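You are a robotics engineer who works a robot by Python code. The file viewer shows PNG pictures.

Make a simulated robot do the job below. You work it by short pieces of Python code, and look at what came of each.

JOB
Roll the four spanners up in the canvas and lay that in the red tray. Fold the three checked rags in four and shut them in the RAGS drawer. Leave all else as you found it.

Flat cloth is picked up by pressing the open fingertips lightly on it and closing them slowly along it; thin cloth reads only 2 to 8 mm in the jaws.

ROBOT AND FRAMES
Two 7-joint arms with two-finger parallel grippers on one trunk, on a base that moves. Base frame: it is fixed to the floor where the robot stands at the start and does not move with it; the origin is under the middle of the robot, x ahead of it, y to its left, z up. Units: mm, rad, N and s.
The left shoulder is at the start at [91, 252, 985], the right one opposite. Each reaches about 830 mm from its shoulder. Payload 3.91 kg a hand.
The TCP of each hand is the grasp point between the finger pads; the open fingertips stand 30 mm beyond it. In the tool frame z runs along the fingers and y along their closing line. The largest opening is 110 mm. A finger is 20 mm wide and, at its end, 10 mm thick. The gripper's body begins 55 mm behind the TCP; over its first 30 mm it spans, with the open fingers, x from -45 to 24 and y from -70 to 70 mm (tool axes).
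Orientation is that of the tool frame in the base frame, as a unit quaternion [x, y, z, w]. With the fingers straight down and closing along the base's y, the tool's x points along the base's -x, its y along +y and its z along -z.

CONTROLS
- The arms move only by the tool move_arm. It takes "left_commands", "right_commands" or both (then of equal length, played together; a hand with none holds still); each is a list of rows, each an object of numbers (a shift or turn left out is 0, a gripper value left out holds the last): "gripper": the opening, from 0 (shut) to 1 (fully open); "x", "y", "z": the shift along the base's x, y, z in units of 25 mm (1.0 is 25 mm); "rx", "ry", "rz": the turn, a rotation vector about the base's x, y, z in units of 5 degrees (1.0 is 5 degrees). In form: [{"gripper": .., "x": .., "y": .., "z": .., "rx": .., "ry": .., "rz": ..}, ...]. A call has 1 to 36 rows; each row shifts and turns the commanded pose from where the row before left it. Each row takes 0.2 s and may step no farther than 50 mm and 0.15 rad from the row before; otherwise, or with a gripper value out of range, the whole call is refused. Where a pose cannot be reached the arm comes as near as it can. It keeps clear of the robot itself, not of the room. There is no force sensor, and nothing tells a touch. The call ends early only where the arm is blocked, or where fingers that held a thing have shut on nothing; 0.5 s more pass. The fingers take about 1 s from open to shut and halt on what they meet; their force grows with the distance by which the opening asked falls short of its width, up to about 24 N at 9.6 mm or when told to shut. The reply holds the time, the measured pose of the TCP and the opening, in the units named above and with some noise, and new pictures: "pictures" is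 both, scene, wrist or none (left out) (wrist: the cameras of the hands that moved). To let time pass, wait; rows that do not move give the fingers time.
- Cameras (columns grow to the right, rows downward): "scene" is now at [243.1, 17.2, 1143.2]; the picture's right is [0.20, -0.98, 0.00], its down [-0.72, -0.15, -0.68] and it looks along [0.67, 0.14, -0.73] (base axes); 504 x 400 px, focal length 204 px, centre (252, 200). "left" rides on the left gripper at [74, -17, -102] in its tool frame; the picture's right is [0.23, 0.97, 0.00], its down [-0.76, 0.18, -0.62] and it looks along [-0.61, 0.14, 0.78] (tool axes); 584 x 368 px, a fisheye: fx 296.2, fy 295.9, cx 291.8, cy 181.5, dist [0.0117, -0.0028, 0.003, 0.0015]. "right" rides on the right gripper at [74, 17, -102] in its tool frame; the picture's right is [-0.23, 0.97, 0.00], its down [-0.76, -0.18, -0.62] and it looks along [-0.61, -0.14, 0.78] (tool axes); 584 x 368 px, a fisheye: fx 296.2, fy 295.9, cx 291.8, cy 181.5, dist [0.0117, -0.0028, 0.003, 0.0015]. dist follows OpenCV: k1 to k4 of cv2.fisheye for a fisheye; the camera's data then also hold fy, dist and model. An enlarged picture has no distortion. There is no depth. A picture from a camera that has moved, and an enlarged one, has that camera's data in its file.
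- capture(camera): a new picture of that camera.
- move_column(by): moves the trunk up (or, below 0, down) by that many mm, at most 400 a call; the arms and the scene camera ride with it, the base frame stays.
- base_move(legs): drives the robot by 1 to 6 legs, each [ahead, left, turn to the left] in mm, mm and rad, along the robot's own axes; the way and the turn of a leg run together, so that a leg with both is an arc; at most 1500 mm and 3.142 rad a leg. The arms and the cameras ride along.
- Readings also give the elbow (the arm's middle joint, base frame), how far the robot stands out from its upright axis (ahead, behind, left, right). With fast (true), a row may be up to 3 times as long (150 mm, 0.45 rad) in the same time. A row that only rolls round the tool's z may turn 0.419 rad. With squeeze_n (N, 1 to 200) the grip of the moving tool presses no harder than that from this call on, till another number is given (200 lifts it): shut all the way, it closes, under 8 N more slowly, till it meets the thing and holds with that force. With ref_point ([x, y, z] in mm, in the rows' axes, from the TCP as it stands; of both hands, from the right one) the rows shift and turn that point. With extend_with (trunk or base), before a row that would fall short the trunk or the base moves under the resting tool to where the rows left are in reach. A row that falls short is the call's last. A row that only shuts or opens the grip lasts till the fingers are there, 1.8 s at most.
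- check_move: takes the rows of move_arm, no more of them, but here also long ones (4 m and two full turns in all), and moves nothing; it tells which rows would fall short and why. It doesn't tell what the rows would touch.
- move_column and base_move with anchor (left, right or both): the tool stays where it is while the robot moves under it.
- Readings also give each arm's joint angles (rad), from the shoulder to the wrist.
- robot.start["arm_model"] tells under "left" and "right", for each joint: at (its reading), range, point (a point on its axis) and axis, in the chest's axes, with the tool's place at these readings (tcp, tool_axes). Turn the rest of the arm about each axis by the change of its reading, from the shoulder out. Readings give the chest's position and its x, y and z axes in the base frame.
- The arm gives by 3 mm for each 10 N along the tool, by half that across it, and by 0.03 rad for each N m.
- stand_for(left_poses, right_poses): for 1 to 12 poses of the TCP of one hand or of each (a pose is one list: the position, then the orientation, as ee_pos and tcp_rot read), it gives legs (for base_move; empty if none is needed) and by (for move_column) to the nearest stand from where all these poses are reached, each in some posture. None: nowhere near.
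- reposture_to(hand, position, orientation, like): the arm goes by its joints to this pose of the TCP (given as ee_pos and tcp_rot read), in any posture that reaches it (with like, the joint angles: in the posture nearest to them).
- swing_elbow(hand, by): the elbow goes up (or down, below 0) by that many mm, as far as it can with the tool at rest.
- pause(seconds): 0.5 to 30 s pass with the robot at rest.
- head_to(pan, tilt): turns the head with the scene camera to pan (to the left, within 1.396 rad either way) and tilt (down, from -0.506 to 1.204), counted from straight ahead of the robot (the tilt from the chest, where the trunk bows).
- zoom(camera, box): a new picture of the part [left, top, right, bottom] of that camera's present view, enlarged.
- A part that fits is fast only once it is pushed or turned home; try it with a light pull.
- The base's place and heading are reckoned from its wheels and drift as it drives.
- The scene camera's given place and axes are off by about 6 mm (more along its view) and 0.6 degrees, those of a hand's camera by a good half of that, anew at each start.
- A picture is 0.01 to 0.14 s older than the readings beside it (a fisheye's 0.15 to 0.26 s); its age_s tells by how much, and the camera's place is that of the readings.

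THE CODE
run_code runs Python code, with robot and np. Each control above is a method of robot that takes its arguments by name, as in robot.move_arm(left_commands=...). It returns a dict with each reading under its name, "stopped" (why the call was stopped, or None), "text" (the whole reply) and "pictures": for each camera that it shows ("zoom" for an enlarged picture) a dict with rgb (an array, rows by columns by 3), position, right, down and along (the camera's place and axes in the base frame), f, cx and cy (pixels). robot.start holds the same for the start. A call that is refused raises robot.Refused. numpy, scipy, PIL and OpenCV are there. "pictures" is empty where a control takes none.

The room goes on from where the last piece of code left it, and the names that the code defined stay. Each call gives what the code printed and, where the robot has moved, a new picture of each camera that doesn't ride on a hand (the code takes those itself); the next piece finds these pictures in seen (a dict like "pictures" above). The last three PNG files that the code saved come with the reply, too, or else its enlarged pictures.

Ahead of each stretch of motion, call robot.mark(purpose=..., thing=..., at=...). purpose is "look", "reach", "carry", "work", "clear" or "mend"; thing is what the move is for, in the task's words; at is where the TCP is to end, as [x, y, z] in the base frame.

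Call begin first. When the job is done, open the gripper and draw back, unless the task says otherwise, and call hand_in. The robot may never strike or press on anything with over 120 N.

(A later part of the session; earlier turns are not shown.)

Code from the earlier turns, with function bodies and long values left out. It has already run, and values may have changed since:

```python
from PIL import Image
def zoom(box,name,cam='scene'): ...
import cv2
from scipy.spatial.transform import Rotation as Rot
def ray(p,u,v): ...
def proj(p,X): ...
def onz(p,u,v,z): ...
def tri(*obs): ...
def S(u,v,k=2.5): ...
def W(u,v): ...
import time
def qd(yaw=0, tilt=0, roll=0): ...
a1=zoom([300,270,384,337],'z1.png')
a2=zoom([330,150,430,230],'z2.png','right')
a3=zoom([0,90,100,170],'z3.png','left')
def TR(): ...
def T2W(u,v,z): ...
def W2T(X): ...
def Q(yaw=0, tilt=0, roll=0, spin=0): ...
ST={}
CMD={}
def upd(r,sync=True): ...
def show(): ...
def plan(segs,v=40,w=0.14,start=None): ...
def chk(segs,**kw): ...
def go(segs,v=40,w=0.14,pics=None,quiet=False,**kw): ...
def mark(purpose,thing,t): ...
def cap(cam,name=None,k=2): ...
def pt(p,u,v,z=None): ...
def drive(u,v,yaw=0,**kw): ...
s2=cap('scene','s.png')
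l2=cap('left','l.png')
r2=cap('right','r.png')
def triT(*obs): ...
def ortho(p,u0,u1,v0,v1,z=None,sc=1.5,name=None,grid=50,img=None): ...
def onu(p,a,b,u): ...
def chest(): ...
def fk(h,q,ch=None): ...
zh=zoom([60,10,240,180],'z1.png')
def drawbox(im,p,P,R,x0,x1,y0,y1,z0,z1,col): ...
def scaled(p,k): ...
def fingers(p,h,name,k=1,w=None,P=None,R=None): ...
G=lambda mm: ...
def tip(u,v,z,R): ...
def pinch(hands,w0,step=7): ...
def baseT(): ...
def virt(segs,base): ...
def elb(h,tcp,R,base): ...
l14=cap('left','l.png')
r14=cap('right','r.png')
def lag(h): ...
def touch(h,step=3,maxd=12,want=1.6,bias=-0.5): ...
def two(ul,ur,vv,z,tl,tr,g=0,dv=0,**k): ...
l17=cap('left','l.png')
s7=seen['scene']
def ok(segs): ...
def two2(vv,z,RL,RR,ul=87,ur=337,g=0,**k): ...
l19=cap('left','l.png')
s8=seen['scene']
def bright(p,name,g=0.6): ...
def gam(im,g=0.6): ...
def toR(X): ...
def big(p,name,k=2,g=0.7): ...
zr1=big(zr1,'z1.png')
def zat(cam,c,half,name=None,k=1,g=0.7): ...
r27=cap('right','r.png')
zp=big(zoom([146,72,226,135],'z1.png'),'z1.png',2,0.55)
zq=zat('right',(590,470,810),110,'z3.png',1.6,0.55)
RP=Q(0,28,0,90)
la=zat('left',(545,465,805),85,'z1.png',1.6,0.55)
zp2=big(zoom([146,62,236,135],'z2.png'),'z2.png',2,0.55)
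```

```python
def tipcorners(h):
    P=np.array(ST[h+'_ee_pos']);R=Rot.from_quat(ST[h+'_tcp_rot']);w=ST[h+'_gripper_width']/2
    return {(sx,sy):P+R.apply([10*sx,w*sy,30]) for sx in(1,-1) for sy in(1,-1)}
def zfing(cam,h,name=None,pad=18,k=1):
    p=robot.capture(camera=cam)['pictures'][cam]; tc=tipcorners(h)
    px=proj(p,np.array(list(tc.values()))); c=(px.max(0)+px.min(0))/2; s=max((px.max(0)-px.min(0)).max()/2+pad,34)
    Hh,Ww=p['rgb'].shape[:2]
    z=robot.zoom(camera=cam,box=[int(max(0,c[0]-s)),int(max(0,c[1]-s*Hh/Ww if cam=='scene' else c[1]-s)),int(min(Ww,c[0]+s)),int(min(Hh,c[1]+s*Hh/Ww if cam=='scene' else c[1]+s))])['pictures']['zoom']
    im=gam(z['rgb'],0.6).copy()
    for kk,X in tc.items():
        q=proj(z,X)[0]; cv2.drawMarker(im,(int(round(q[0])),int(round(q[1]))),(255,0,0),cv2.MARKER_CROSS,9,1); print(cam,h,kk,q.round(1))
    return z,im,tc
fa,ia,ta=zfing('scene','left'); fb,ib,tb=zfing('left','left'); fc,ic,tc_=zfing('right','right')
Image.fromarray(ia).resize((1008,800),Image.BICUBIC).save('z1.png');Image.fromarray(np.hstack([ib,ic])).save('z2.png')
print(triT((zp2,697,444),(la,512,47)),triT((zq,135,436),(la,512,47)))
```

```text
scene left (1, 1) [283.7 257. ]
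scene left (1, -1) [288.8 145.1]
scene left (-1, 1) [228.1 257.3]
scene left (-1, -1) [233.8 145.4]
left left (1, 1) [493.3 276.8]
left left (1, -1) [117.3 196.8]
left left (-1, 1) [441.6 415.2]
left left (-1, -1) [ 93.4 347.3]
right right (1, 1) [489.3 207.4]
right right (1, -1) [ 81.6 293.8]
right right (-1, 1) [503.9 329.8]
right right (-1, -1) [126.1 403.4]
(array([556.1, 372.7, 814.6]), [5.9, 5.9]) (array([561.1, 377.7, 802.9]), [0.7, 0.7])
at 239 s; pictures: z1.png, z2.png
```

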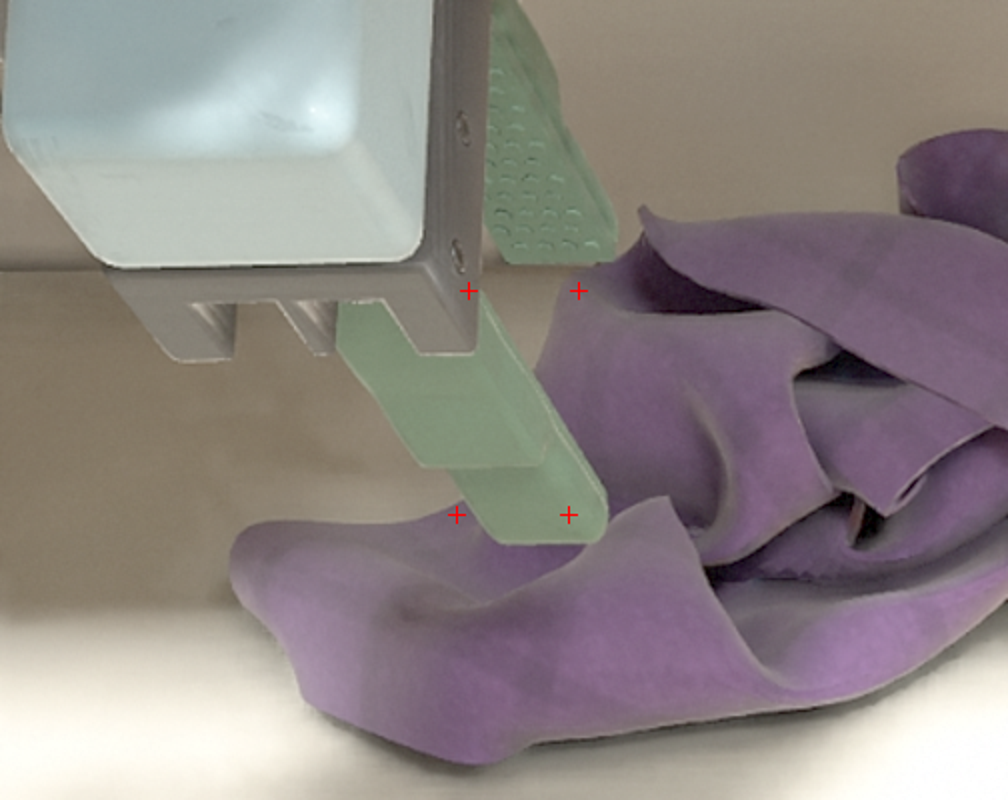

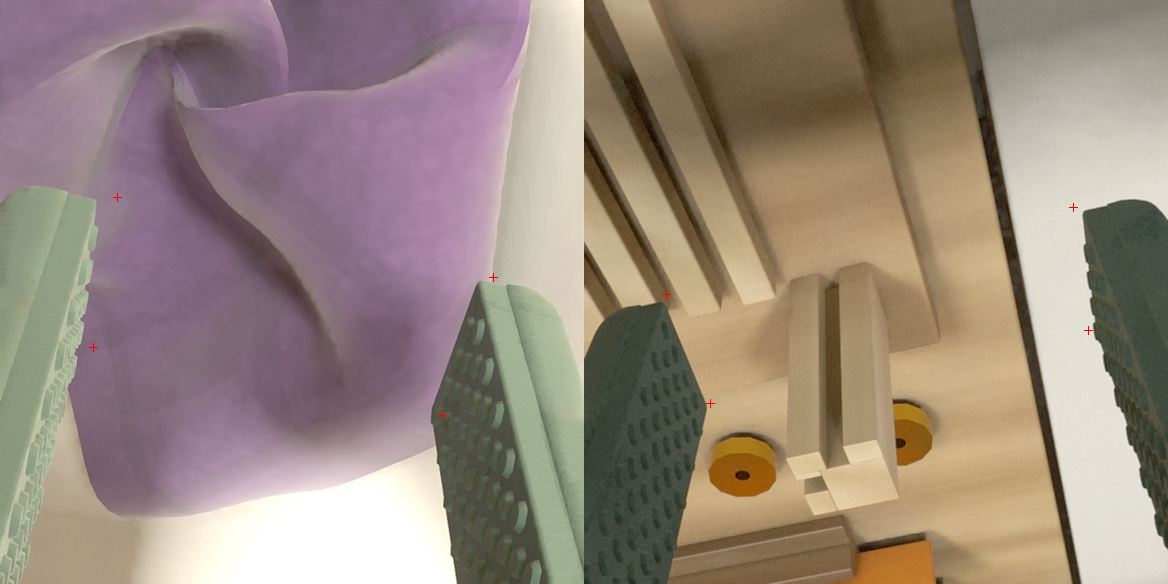

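```python
from scipy.optimize import least_squares
CAL={'scene':np.zeros(6),'left':np.zeros(6),'right':np.zeros(6)}
def corr(p,cam,c=None):
    c=CAL[cam] if c is None else c
    A=np.array([p['right'],p['down'],p['along']],float).T
    A2=A@Rot.from_rotvec(c[:3]).as_matrix(); q=dict(p)
    q['right'],q['down'],q['along']=A2.T; q['position']=np.array(p['position'],float)+A@c[3:6]; q['cal']=True
    return q
known=[('scene',fa,S(617,262,2),ta[(1,-1)],2.0),('scene',fa,S(505,263,2),ta[(-1,-1)],2.0)]
P0=np.array([965.0,362.3,1010.1]);R0_=Rot.from_quat([0.083,0.997,0,-0.001])
for px,t in (((470,703),(10,55.6,30)),((510,682),(-10,55.6,30)),((750,757),(10,-55.6,30))): known.append(('scene',zh,S(*px,2),P0+R0_.apply(t),2.0))
def tw(h,sx,sy): 
    return np.array(ST[h+'_ee_pos'])+Rot.from_quat(ST[h+'_tcp_rot']).apply([9.7*sx,(ST[h+'_gripper_width']/2+.6)*sy,30])
known+=[('left',fb,(481,281),tw('left',1,1),.4),('left',fb,(96,199),tw('left',1,-1),.4),('left',fb,(431,412),tw('left',-1,1),.4),
        ('right',fc,(500,212),tw('right',1,1),.4),('right',fc,(80,302),tw('right',1,-1),.4),('right',fc,(123,404),tw('right',-1,-1),.4)]
pts=[([('scene',s2,W(610,454)),('left',l2,W(220,226)),('right',r2,W(980,213))],780),
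([('scene',s2,W(359,404)),('left',l2,W(713,290))],780),([('scene',s2,W(268,484)),('left',l2,W(818,76))],785),([('scene',s2,W(82,524)),('left',l2,W(1053,18))],786),
([('scene',s2,W(785,452)),('left',l2,W(48,271)),('right',r2,W(724,335))],None),
([('scene',zr1,(321,150)),('right',r27,W(991,86))],None),
([('scene',zp2,(697,444)),('left',la,(512,47)),('right',zq,(135,436))],None),
([('scene',zp2,(407,489)),('left',la,(477,430)),('right',zq,(386,366))],None),
([('scene',zp2,(389,272)),('left',la,(217,393))],None),
([('scene',zp2,(571,500)),('left',la,(535,259)),('right',zq,(243,378))],None),
([('scene',s8,(292,326)),('left',l19,W(332,152))],784),([('scene',s8,(262,293)),('left',l19,W(533,186))],784),
([('scene',s7,(261,290)),('left',l17,W(664,281))],784),
([('left',l14,W(676,291)),('right',r14,W(1098,131))],780),
([('scene',a1,(403,256)),('right',a2,(209,303)),('left',a3,(28,354))],778.5)]
def res(x):
    C={'scene':x[:6],'left':x[6:12],'right':x[12:18]}; tr=x[18:21]; out=[]
    for k,c in C.items():
        s=1 if k=='scene' else .6
        out+=list(c[:3]/(0.008*s))+list(c[3:]/(np.array([4,4,6])*s))
    out+=list(tr/3.)
    def off(cam,p,px,X,sig,own=False):
        q=corr(p,cam,C[cam]); o,d=ray(q,*px)
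        if cam=='right' and not own: o=o+tr
        e=(X-o)-d*((X-o)@d); return list(e/sig)
    for cam,p,px,X,sig in known: out+=off(cam,p,px,X,sig,True)
    for i,(obs,z) in enumerate(pts):
        X=x[21+3*i:24+3*i]
        for cam,p,px in obs: out+=off(cam,p,px,X,1.8)
        if z: out.append((X[2]-z)/2.)
    return np.array(out)
x0=np.concatenate([np.zeros(21)]+[tri(*[(p,*px) for c,p,px in obs])[0] for obs,z in pts])
sol=least_squares(res,x0,loss='soft_l1',x_scale=np.concatenate([[.01]*3+[4]*3]*3+[[3]*(len(x0)-18)]))
x=sol.x; print('rms before/after',np.sqrt(np.mean(res(x0)**2)).round(2),np.sqrt(np.mean(res(x)**2)).round(2))
for i,k in enumerate(CAL): CAL[k]=x[6*i:6*i+6]; print(k,np.degrees(CAL[k][:3]).round(2),CAL[k][3:].round(1))
TRo=x[18:21]; print('right arm offset',TRo.round(1))
for i,(obs,z) in enumerate(pts): print(W2T(x[21+3*i:24+3*i]).round(1),z)
```

```text
rms before/after 1.58 0.41
scene [-0.11 -0.37  0.05] [-4.8  0.7  6.4]
left [ 0.32  0.08 -0.06] [ 1.6  1.3 -3. ]
right [-0.05  0.16 -0.05] [-0.8 -0.7  0.5]
right arm offset [3.1 2.7 4.7]
[355.2 317.5 779.7] 780
[362.  660.3 780.1] 780
[208.6 683.5 784.9] 785
[116.4 832.2 785.7] 786
[407.4 114.3 780.2] None
[204.6 240.3 782.3] None
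[554.5 375.1 812.5] None
[550.6 454.8 803.6] None
[617.8 464.8 827.9] None
[545.  410.3 802.6] None
[ 76.9 488.5 784.4] 784
[ 78.9 558.9 784.2] 784
[ 82.  565.4 784.5] 784
[ 97.9 670.1 779.8] 780
[ -5.5   8.  777.3] 778.5
at 239 s; pictures: none, as the robot has not moved
```

```python
TRo=np.array([3.,2.5,3.2]); OFF={'left':np.zeros(3),'right':TRo}
def fix(p,cam):
    if p.get('cal'): return p
    q=corr(p,cam)
    if cam=='right': q['position']=q['position']+TRo
    return q
_plan=plan
def plan(segs,v=40,w=0.14,start=None):
    s2_=[]
    for s in segs:
        s=dict(s)
        if 'R' in s and s['R'][0] is not None:
            s['R']=(np.array(s['R'][0],float)-TR().inv().apply(TRo),)+tuple(s['R'][1:])
        s2_.append(s)
    return _plan(s2_,v,w,start)
def cmdT(h): return W2T(CMD[h][0]+OFF[h])
def posT(h): return W2T(np.array(ST[h+'_ee_pos'])+OFF[h])
def tipT(h): return posT(h)+TR().inv().apply(Rot.from_quat(ST[h+'_tcp_rot']).apply([0,0,30.]))
def show():
    print('t',ST['clock'],ST.get('stopped') or '','base',np.round(baseT(),1),'out',ST['stands out'])
    for h in('left','right'):
        print(' ',h,'tip',tipT(h).round(1),'err',(posT(h)-cmdT(h)).round(1),'w',ST[h+'_gripper_width'],'elbow',W2T(ST[h+'_elbow']).round(),'q',ST[h+'_joint angles'])
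def touch(h,step=2.5,maxd=10,bias=-0.5):
    k='L' if h=='left' else 'R'; d=0
    while lag(h)-bias<0.9 and d<maxd:
        p=cmdT(h); go([{k:((p[0],p[1],p[2]-step),None,None)}],quiet=True); d+=step
    print(h,'lowered',d,'lag',round(lag(h),1),'tip',tipT(h).round(1))
def cap(cam,name=None,k=2,g=1.0):
    p=fix(robot.capture(camera=cam)['pictures'][cam],cam)
    if name: return big(p,name,k,g)
    return p
def zoom(box,name=None,cam='scene',k=1,g=1.0):
    p=fix(robot.zoom(camera=cam,box=[int(b) for b in box])['pictures']['zoom'],cam)
    return big(p,name,k,g) if name else p
def zat(cam,c,half,name=None,k=1.6,g=0.7):
    p=cap(cam); X=T2W(*c); px=proj(p,X)[0]; Hh,Ww=p['rgb'].shape[:2]
    d=np.linalg.norm(X-p['position']); dirv=(X-p['position'])/d
    e1=np.cross(dirv,p['down']);e1/=np.linalg.norm(e1);e2=np.cross(dirv,e1)
    P=proj(p,np.array([X+half*e1,X-half*e1,X+half*e2,X-half*e2])); s=max(np.abs(P-px).max(),20)
    sy=s*(Hh/Ww if cam=='scene' else 1); s=s
    box=[max(0,px[0]-s),max(0,px[1]-sy),min(Ww,px[0]+s),min(Hh,px[1]+sy)]
    return zoom(box,name,cam,k if cam!='scene' else k*1.25,g)
def curve(pa,A,pb,B):
    B=np.array(B,float); Bs=np.concatenate([np.linspace(B[i],B[i+1],25) for i in range(len(B)-1)])
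    for a in A:
        r=[(tri((pa,*a),(pb,*b))) for b in Bs]; i=int(np.argmin([e[1][0] for e in r])); print(a,Bs[i].round(),W2T(r[i][0]).round(1),r[i][1][0])
laC=fix(la,'left'); zpC=fix(zp2,'scene')
print('corner',triT((zpC,697,444),(laC,512,47)),'cross',triT((zpC,545,322),(laC,305,245)))
curve(laC,[(480,15),(462,0)],zpC,[(697,444),(725,405),(737,375),(755,372)])
curve(laC,[(577,95),(590,140),(610,195)],zpC,[(560,622),(640,560),(700,505),(735,460),(750,445)])
curve(laC,[(484,105),(510,165)],zpC,[(571,500),(600,465),(640,440)])
```

```text
corner (array([554.1, 375.3, 812.5]), [0.8, 0.8]) cross (array([590.2, 418.9, 827.4]), [1.7, 1.7])
(480, 15) [708. 429.] [561.9 372.6 812.5] 0.0
(462, 0) [714. 420.] [566.1 371.2 812.9] 0.1
(577, 95) [682. 521.] [545.9 380.5 795.8] 0.1
(590, 140) [658. 544.] [542.7 387.6 791.2] 0.2
(610, 195) [627. 570.] [536.6 396.4 787.2] 0.2
(484, 105) [640. 440.] [556.9 388.1 813.1] 2.0
(510, 165) [618. 454.] [549.6 394.8 812.9] 0.1
at 239 s; pictures: none, as the robot has not moved
```

```python
def ax(R): return TR().inv().apply(R.as_matrix().T)  # rows: tool x,y,z in table frame
def at(K,R,depth,dy=0,dx=0):
    A=ax(R); return tuple(np.array(K,float)+A[2]*(depth-30)+A[1]*dy+A[0]*dx)
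RP=Q(15,60,0,90); K=(554.5,375.5,812.5); print(ax(RP).round(2))
segs=[dict(L=(at(K,RP,-35,-16),RP,G(28)),v=25)]
t=ok(segs+[dict(L=(at(K,RP,14,-10),RP,G(28)))]); print(t)
mark('reach','purple rag corner',at(K,RP,14,-10))
if t.startswith('every'):
    go(segs); la=zat('left',(545,378,815),55,'z1.png',1.6,0.55); zp2=zat('scene',(545,390,815),90,'z2.png',1.6,0.55)
```

```text
[[ 0.26 -0.97 -0.  ]
 [-0.48 -0.13 -0.87]
 [ 0.84  0.22 -0.5 ]]
every row is in reach
t 240.4  base [-267.7  247.9   -1. ] out [810.0, 320.0, 380.0, 590.0]
  left tip [533.1 369.2 843.7] err [ 0.2 -0.4 -0.1] w 27.9 elbow [155. 561. 972.] q [2.149, 0.283, -1.597, 1.255, -2.642, 1.26, -0.115]
  right tip [139.2 -12.9 973.3] err [-0.   0.3 -0.1] w 59.6 elbow [  18. -269. 1033.] q [2.332, 0.986, -0.998, 2.217, 1.888, -2.011, 1.311]
at 240 s; pictures: scene, z1.png, z2.png
```

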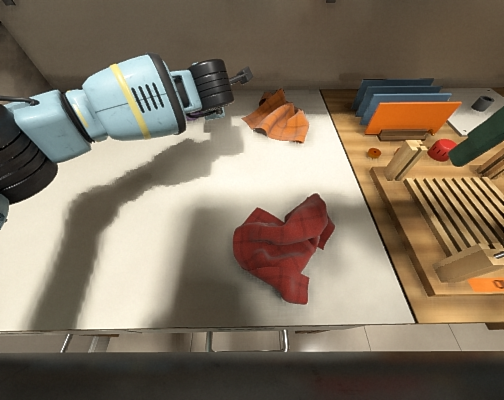

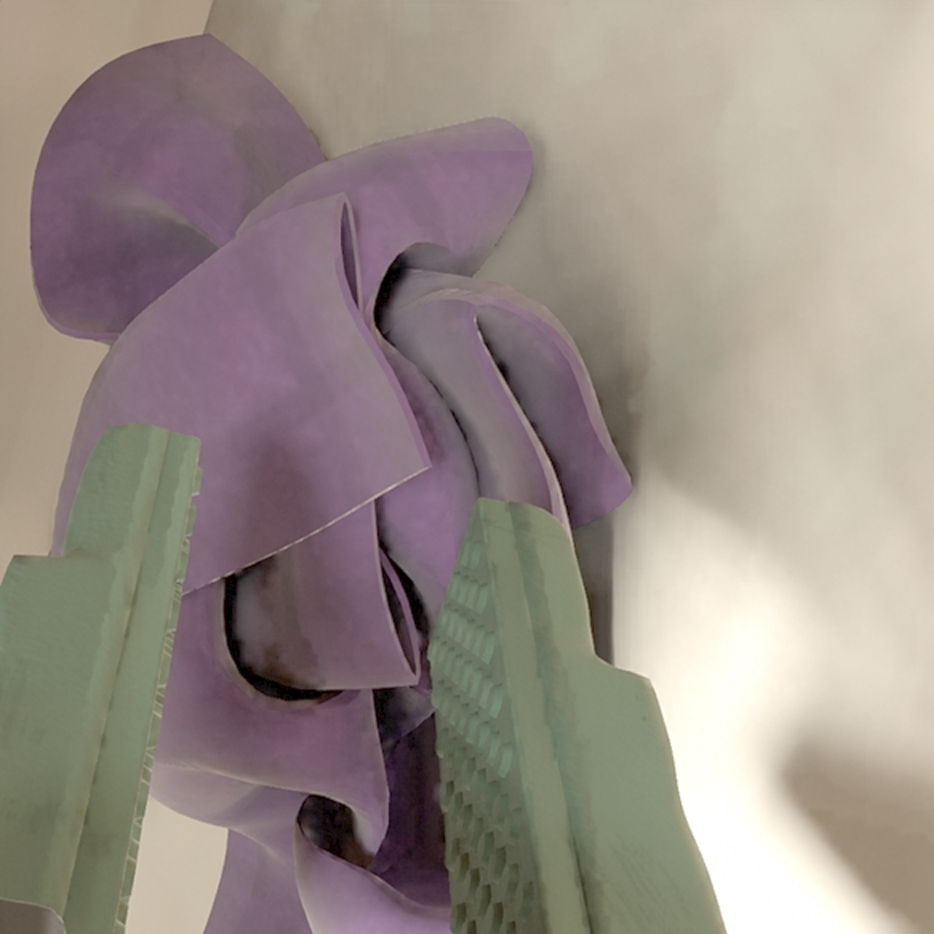

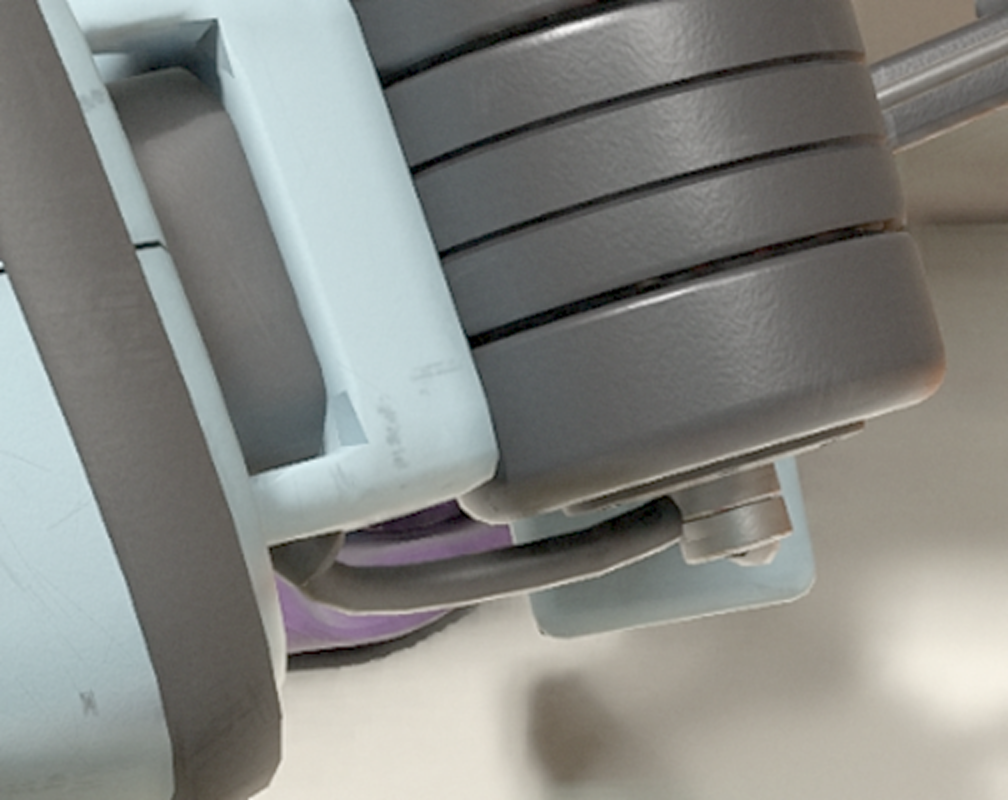

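```python
K2,e=triT((la,430,466),(laC,512,47)); print(K2,e)
print('under',triT((la,417,682),(laC,535,259)), 'flap fold',triT((la,345,195),(zpC,755,372)))
K=tuple((np.array(K)+K2)/2)
go([dict(L=(at(K,RP,-4,-10,3),RP,G(28)),v=12),dict(L=(at(K,RP,15,-10,3),RP,G(28)),v=8)],quiet=True)
lb=zat('left',K,40,'z1.png',1.3,0.55)
go([dict(L=(at(K,RP,15,-6,3),None,G(14)),n=2),dict(L=(None,None,0))])
lc=zat('left',K,40,'z2.png',1.3,0.55)
```

```text
[551.4 376.3 815.8] [0.5, 0.5]
under (array([542.4, 411.2, 805.9]), [0.6, 0.6]) flap fold (array([586.1, 362. , 816.2]), [0.8, 0.8])
t 243.0  base [-267.7  247.8   -1. ] out [840.0, 320.0, 360.0, 590.0]
  left tip [569.2 377.2 811.8] err [0.1 0.2 0.1] w 2.1 elbow [158. 535. 955.] q [2.1, 0.204, -1.606, 1.018, -2.655, 1.103, -0.162]
  right tip [139.1 -13.2 973.2] err [ 0.   0.  -0.2] w 59.6 elbow [  18. -269. 1033.] q [2.332, 0.986, -0.998, 2.217, 1.888, -2.011, 1.311]
at 243 s; pictures: scene, z1.png, z2.png
```

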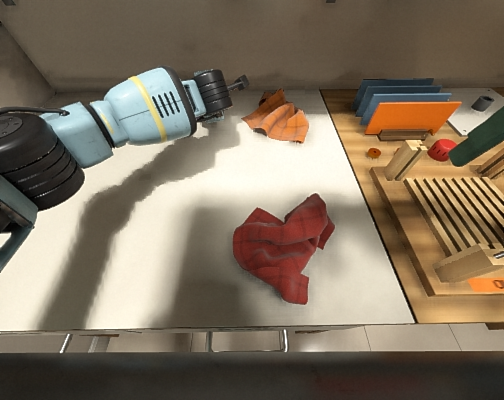

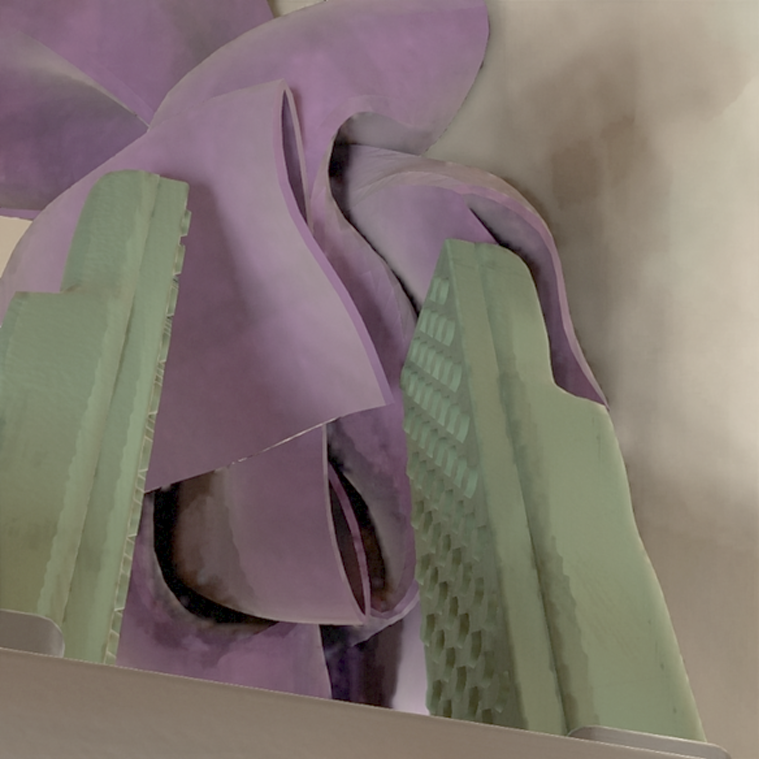

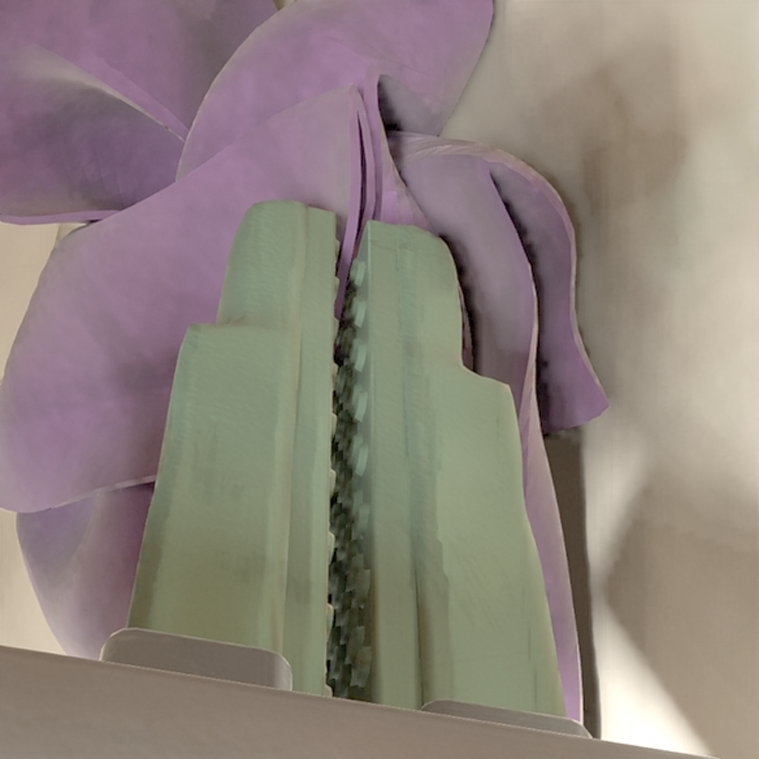

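```python
RH=Q(70,-70)
def slerp(A,B,t): return Rot.from_rotvec((B*A.inv()).as_rotvec()*t)*A
for RH in (Q(90,-65),Q(110,-70),Q(120,-65)):
    segs=[dict(L=(tip(540,378,850,RP),RP,0),v=20),dict(L=(tip(400,390,930,slerp(RP,RH,.2)),slerp(RP,RH,.2),0),v=35),dict(L=(tip(280,400,1040,slerp(RP,RH,.55)),slerp(RP,RH,.55),0),v=35),dict(L=(tip(250,400,1215,RH),RH,0),v=35)]
    t=ok(segs); print(ax(RH)[2].round(2),t)
    if t.startswith('every'): break
if t.startswith('every'):
    mark('work','purple rag',tip(250,400,1215,RH)); go(segs)
    r=robot.head_to(pan=0.4,tilt=0.55); upd(r,False)
    s12=cap('scene','s.png',2,0.7)
```

```text
[-0.   -0.91 -0.42] every row is in reach
t 247.6  base [-267.7  247.8   -1. ] out [570.0, 320.0, 530.0, 590.0]
  left tip [ 248.9  399.3 1215.1] err [-0.9 -0.6  0. ] w 2.1 elbow [  85.  698. 1065.] q [2.414, 0.71, -0.808, 1.344, -0.827, 1.546, -0.494]
  right tip [139.1 -13.2 973.1] err [ 0.   0.  -0.3] w 59.6 elbow [  18. -269. 1033.] q [2.334, 0.984, -0.998, 2.215, 1.89, -2.012, 1.311]
at 250 s; pictures: scene, s.png
```

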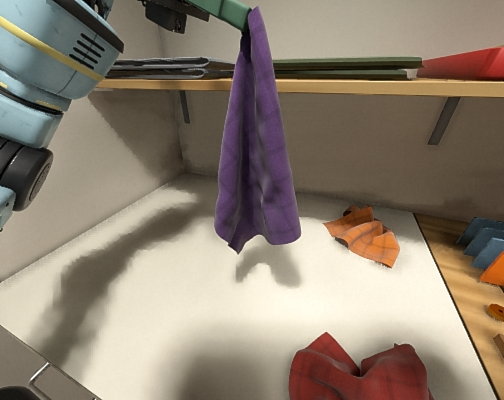

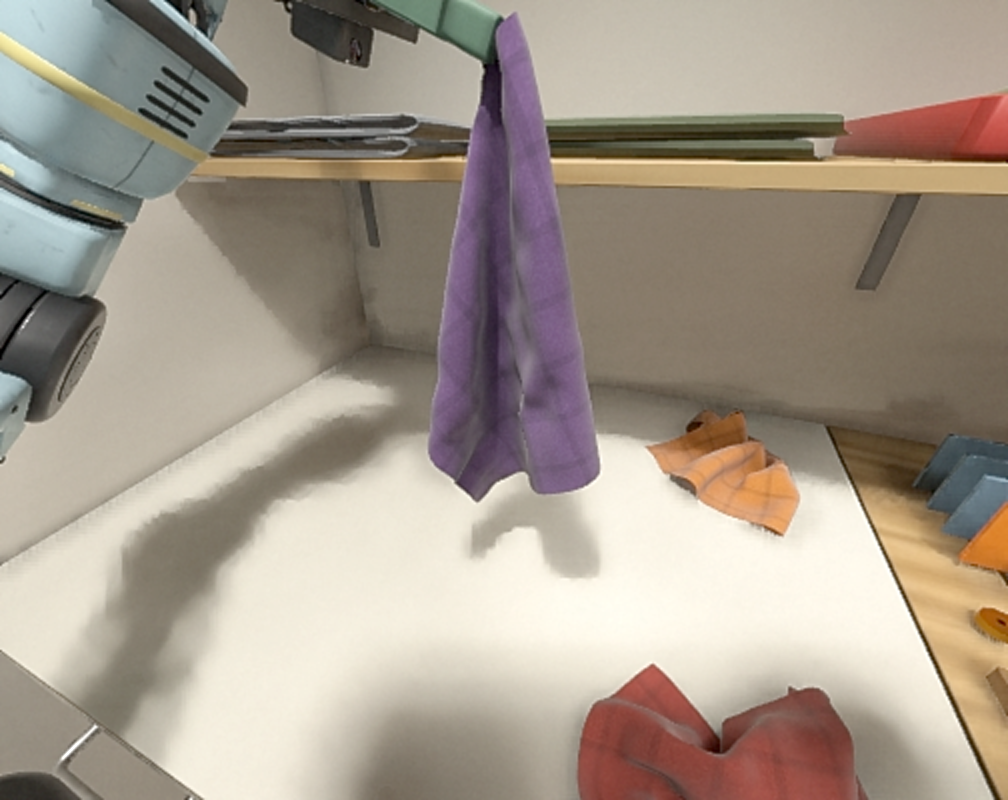

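```python
zs=zoom([190,140,330,260],'z1.png','scene',2,0.6)
lw=cap('left','l.png',2,0.7); rw=cap('right','r.png',2,0.7)
```

```text
at 253 s; pictures: z1.png, l.png, r.png
```

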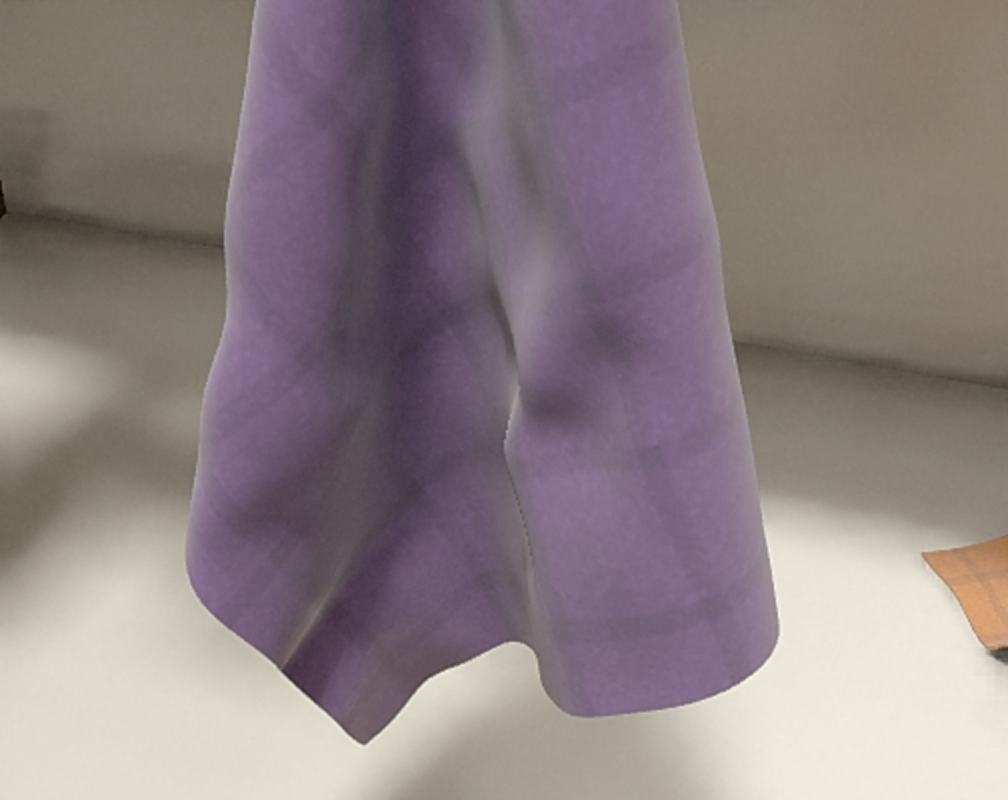

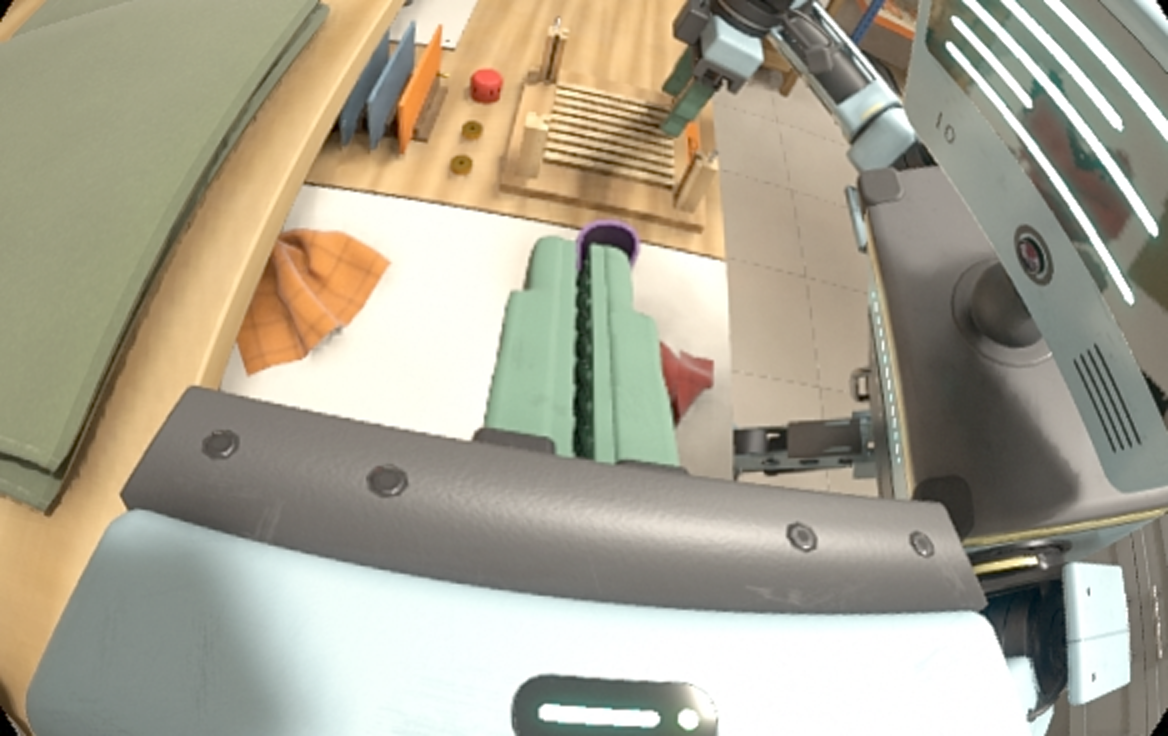

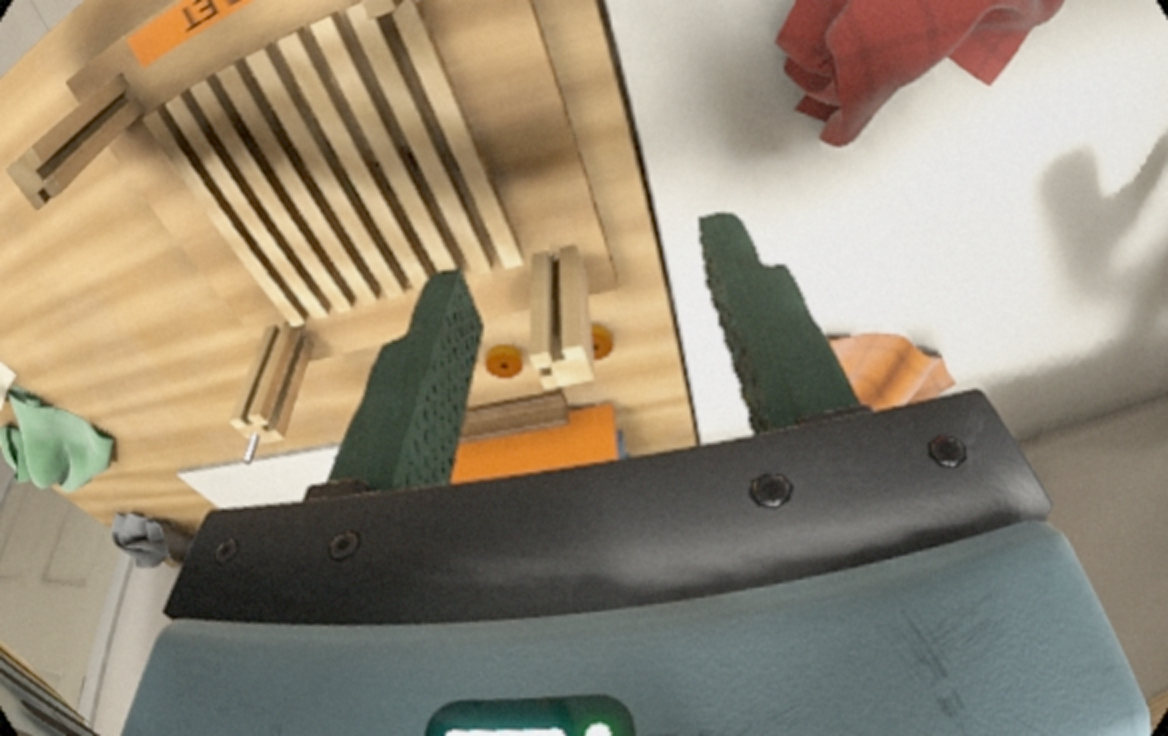

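```python
def Rdir(zd,xd):
    zd=np.array(zd,float);zd/=np.linalg.norm(zd); xd=np.array(xd,float);xd-=zd*(xd@zd);xd/=np.linalg.norm(xd)
    return TR()*Rot.from_matrix(np.array([xd,np.cross(zd,xd),zd]).T)
for nm,R in (('camfar',Rdir((0,1,-.45),(1,0,0.3))),('camup',Rdir((-.2,1,-.45),(0,0,1)))):
    segs=[dict(R=(tip(300,240,915,R),R,G(45)))]
    print(nm,np.degrees((R*CMD['right'][1].inv()).magnitude()).round(),ok(segs))
```

```text
camfar 171.0 right hand would fall short: row 3 (row 3: joint 5, 7 at its end (1 is at the shoulder); short by 14.0 mm and 0.157 rad; another posture of the arm reaches the last pose; with extend_with the robot looks for a place from which the rows are in reach)
camup 104.0 every row is in reach
at 253 s; pictures: scene
```

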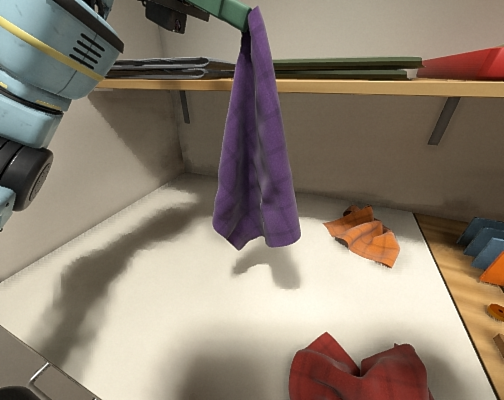

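```python
RV=Rdir((-.15,1,-.22),(0,0,1)); RH2=Q(62,-68)
print(ax(RH2)[2].round(2))
segs=[dict(R=(tip(280,235,960,RV),RV,G(45)),L=(tip(215,410,1240,RH2),RH2,0),v=35)]
t=ok(segs); print(t)
if t.startswith('every'):
    mark('reach','purple rag second corner',tip(270,350,960,RV)); go(segs); time.sleep(2)
    rw=cap('right','r.png',2,0.7); zs=zoom([160,90,350,270],'z1.png','scene',2,0.6)
```

```text
[-0.44 -0.82 -0.37]
every row is in reach
t 256.1  base [-267.7  247.8   -1. ] out [630.0, 320.0, 470.0, 510.0]
  left tip [ 214.9  408.7 1240.4] err [-0.  -1.4  0.4] w 2.2 elbow [ 115.  637. 1090.] q [2.475, 0.497, -0.75, 0.967, -0.592, 1.937, -0.719]
  right tip [279.5 234.6 960.2] err [-0.7 -0.4  0.1] w 46.6 elbow [  93. -190.  930.] q [1.955, 0.661, -1.159, 1.609, 2.48, -0.958, 2.059]
at 258 s; pictures: scene, r.png, z1.png
```

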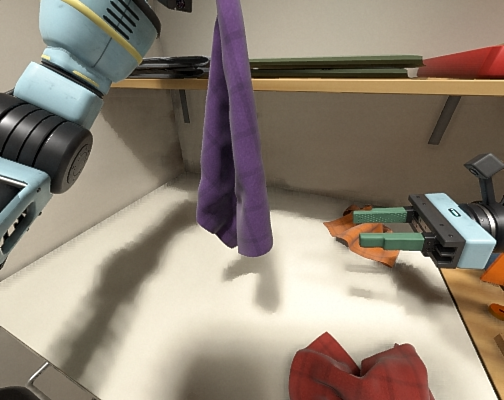

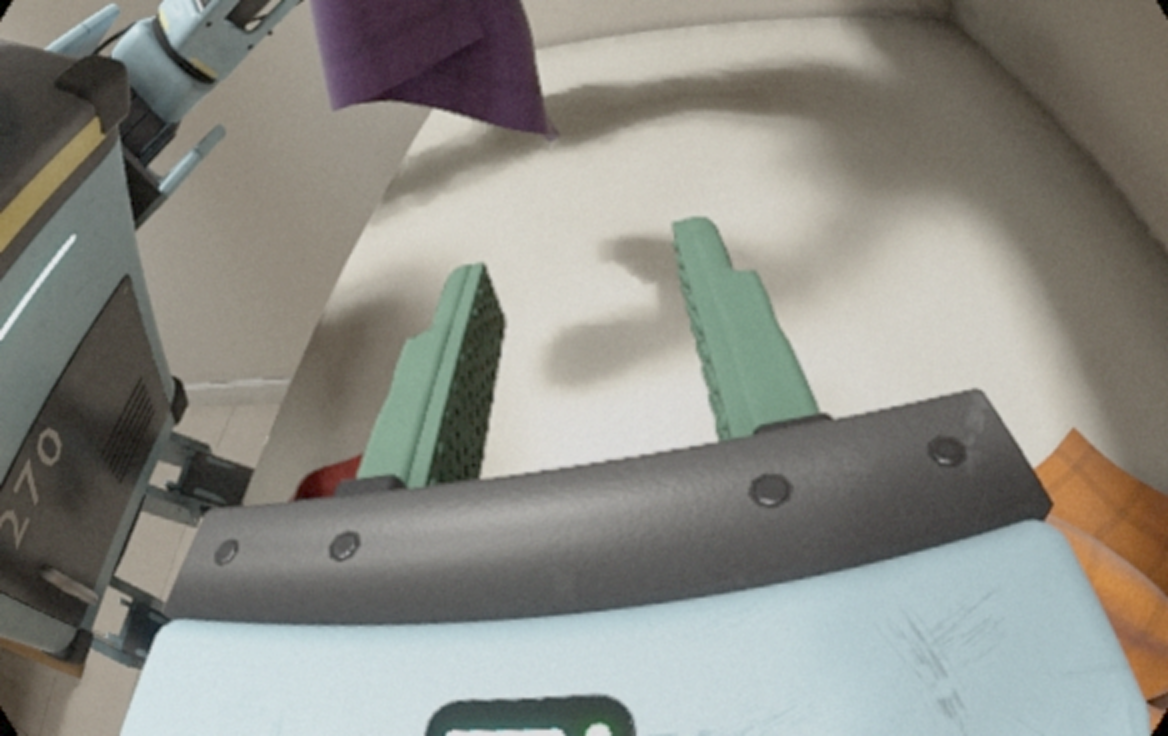

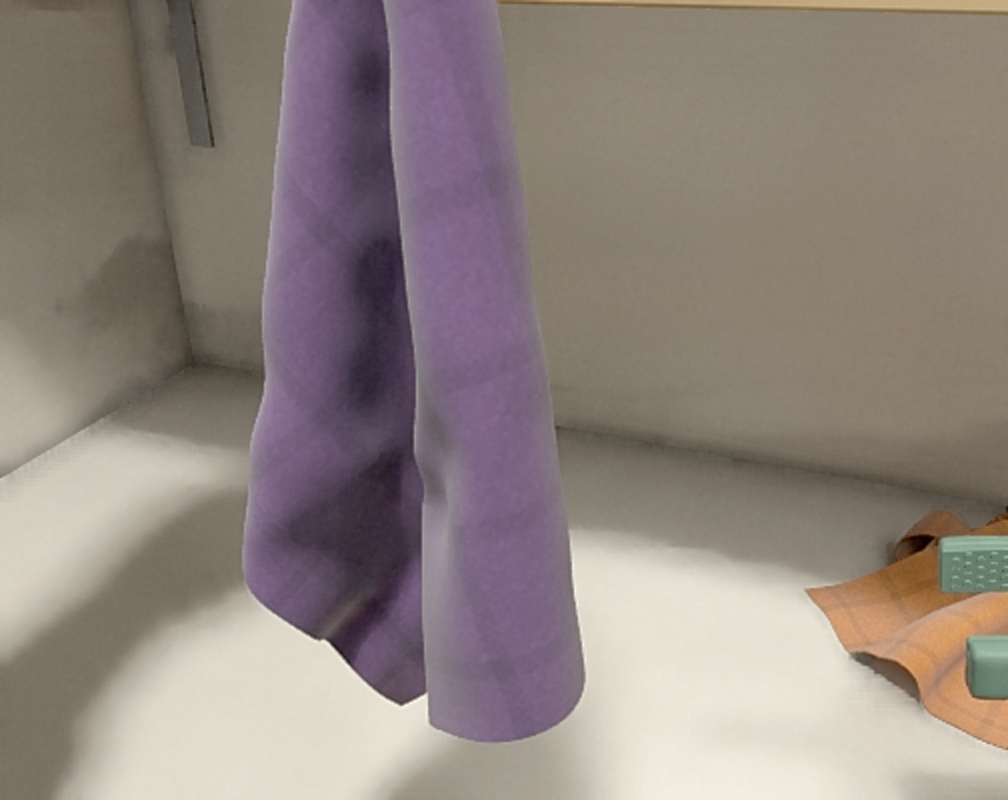

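```python
rz1=zoom([150,0,300,100],'z2.png','right',1.6,0.55)
Xo,e=triT((rw,552,141),(zs,402,705)); T=tipT('left'); print('opposite',Xo,e,'diag',np.linalg.norm(Xo-T))
def rayT(p,a,b):
    o,d=ray(p,a,b); return W2T(o),TR().inv().apply(d)
o,d=rayT(rw,484,40)
for t in range(230,340,15): X=o+d*t; print(t,X.round(),np.linalg.norm(X-T).round(), proj(zs,T2W(*X)).round())
print('lobe bottom',triT((rw,334,110),(zs,500,742)))
```

```text
opposite [225.6 430.5 891.9] [0.7, 0.7] diag 349.3238903464173
230 [240. 334. 995.] 258.0 [[660. 532.]]
245 [235. 348. 990.] 258.0 [[616. 541.]]
260 [230. 361. 986.] 259.0 [[573. 550.]]
275 [225. 375. 982.] 261.0 [[531. 559.]]
290 [221. 388. 977.] 264.0 [[490. 568.]]
305 [216. 402. 973.] 268.0 [[449. 576.]]
320 [211. 415. 969.] 272.0 [[409. 585.]]
335 [207. 429. 964.] 277.0 [[370. 593.]]
lobe bottom (array([150.9, 356.2, 974.1]), [0.2, 0.2])
at 258 s; pictures: z2.png
```

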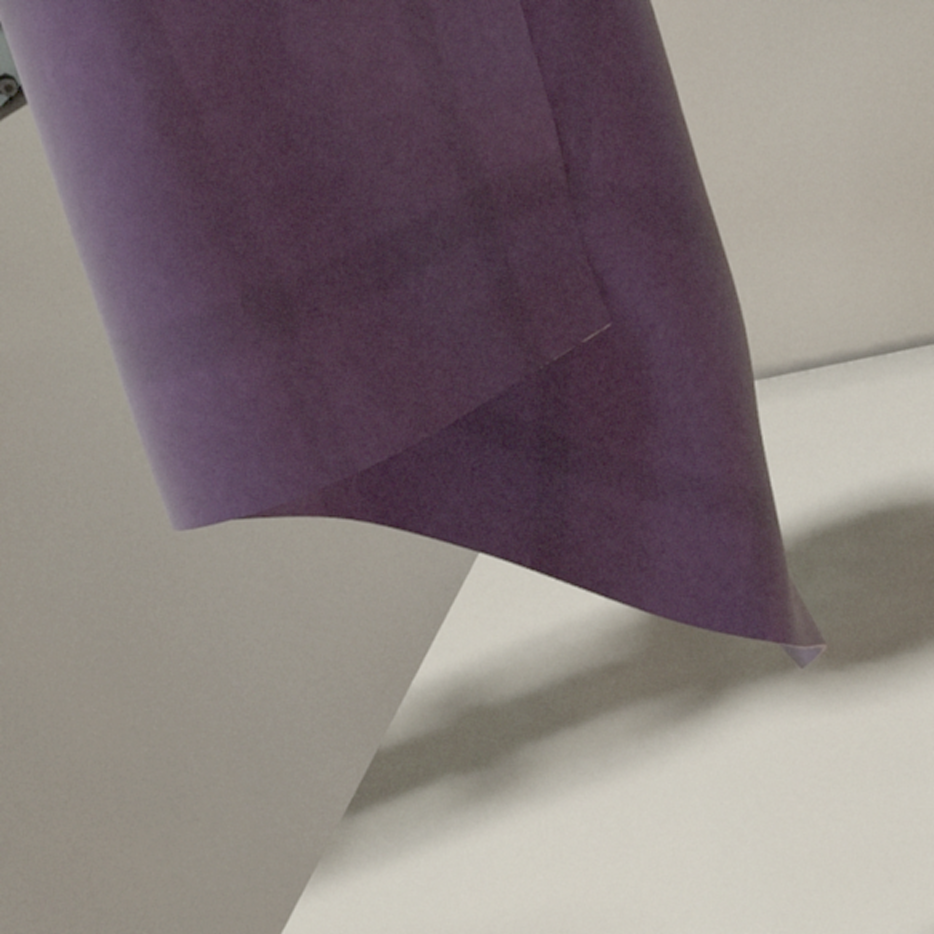

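```python
RH3=Q(32,-76); RV2=Rdir((-1,1,-.3),(0,0,1)); Kp=(154,298,983)
segs=[dict(L=(tip(165,340,1240,RH3),RH3,0),R=(tip(250,190,985,slerp(RV,RV2,.7)),slerp(RV,RV2,.7),G(40)),v=18),dict(R=(at(Kp,RV2,-85),RV2,G(36)),v=20)]
t=ok(segs+[dict(R=(at(Kp,RV2,20),RV2,G(36)))]); print(t)
if t.startswith('every'):
    mark('reach','purple rag second corner',at(Kp,RV2,15)); go(segs); time.sleep(2.3)
    rw2=cap('right','r.png',2,0.6); zs=cap('scene','z1.png',2,0.6)
```

```text
every row is in reach
t 260.2  base [-267.7  247.8   -1. ] out [690.0, 320.0, 410.0, 420.0]
  left tip [ 165.1  340.1 1240.9] err [0.1 0.2 0.7] w 2.2 elbow [ 124.  581. 1122.] q [2.597, 0.34, -1.236, 0.892, 0.017, 2.014, -1.028]
  right tip [ 211.1  239.9 1001.5] err [-1.7  0.7  0.8] w 36.6 elbow [137. -98. 936.] q [1.99, 0.353, -1.007, 1.279, 2.59, -1.649, 1.951]
at 261 s; pictures: scene, r.png, z1.png
```

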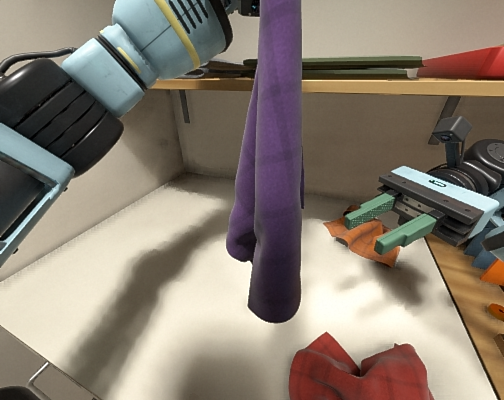

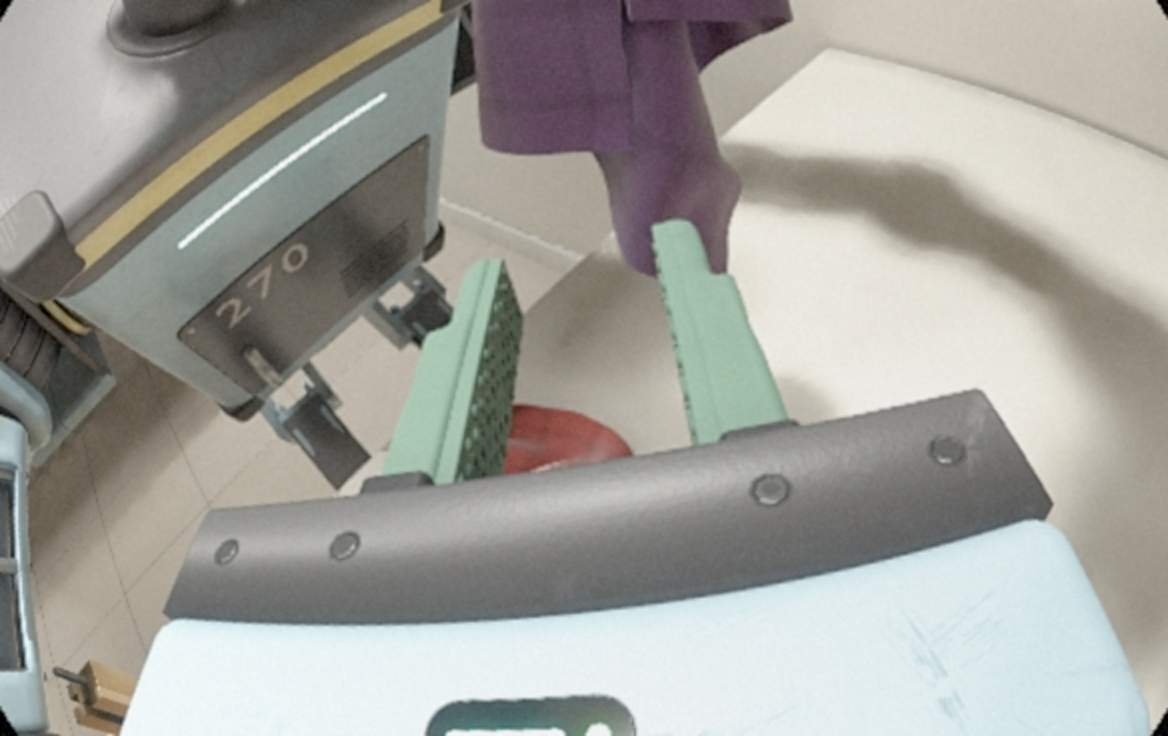

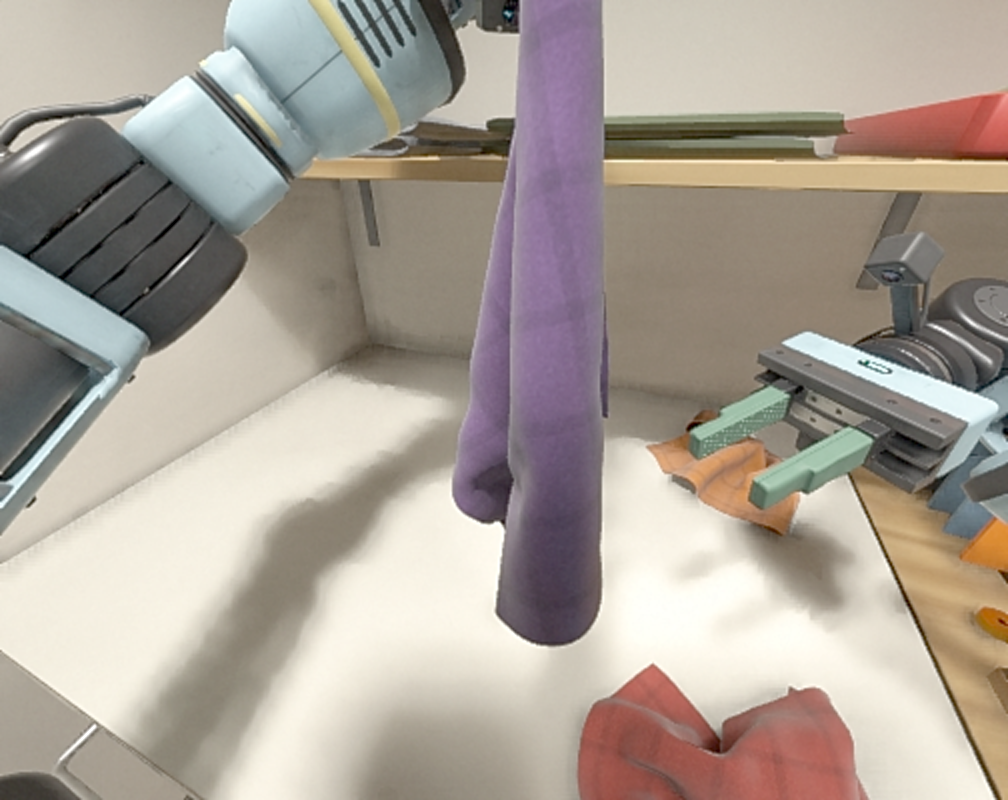

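```python
rz2=zoom([230,0,410,130],'z2.png','right',1.7,0.5)
zs2_=zoom([240,130,380,330],'z1.png','scene',2,0.6)
```

```text
at 261 s; pictures: z2.png, z1.png
```

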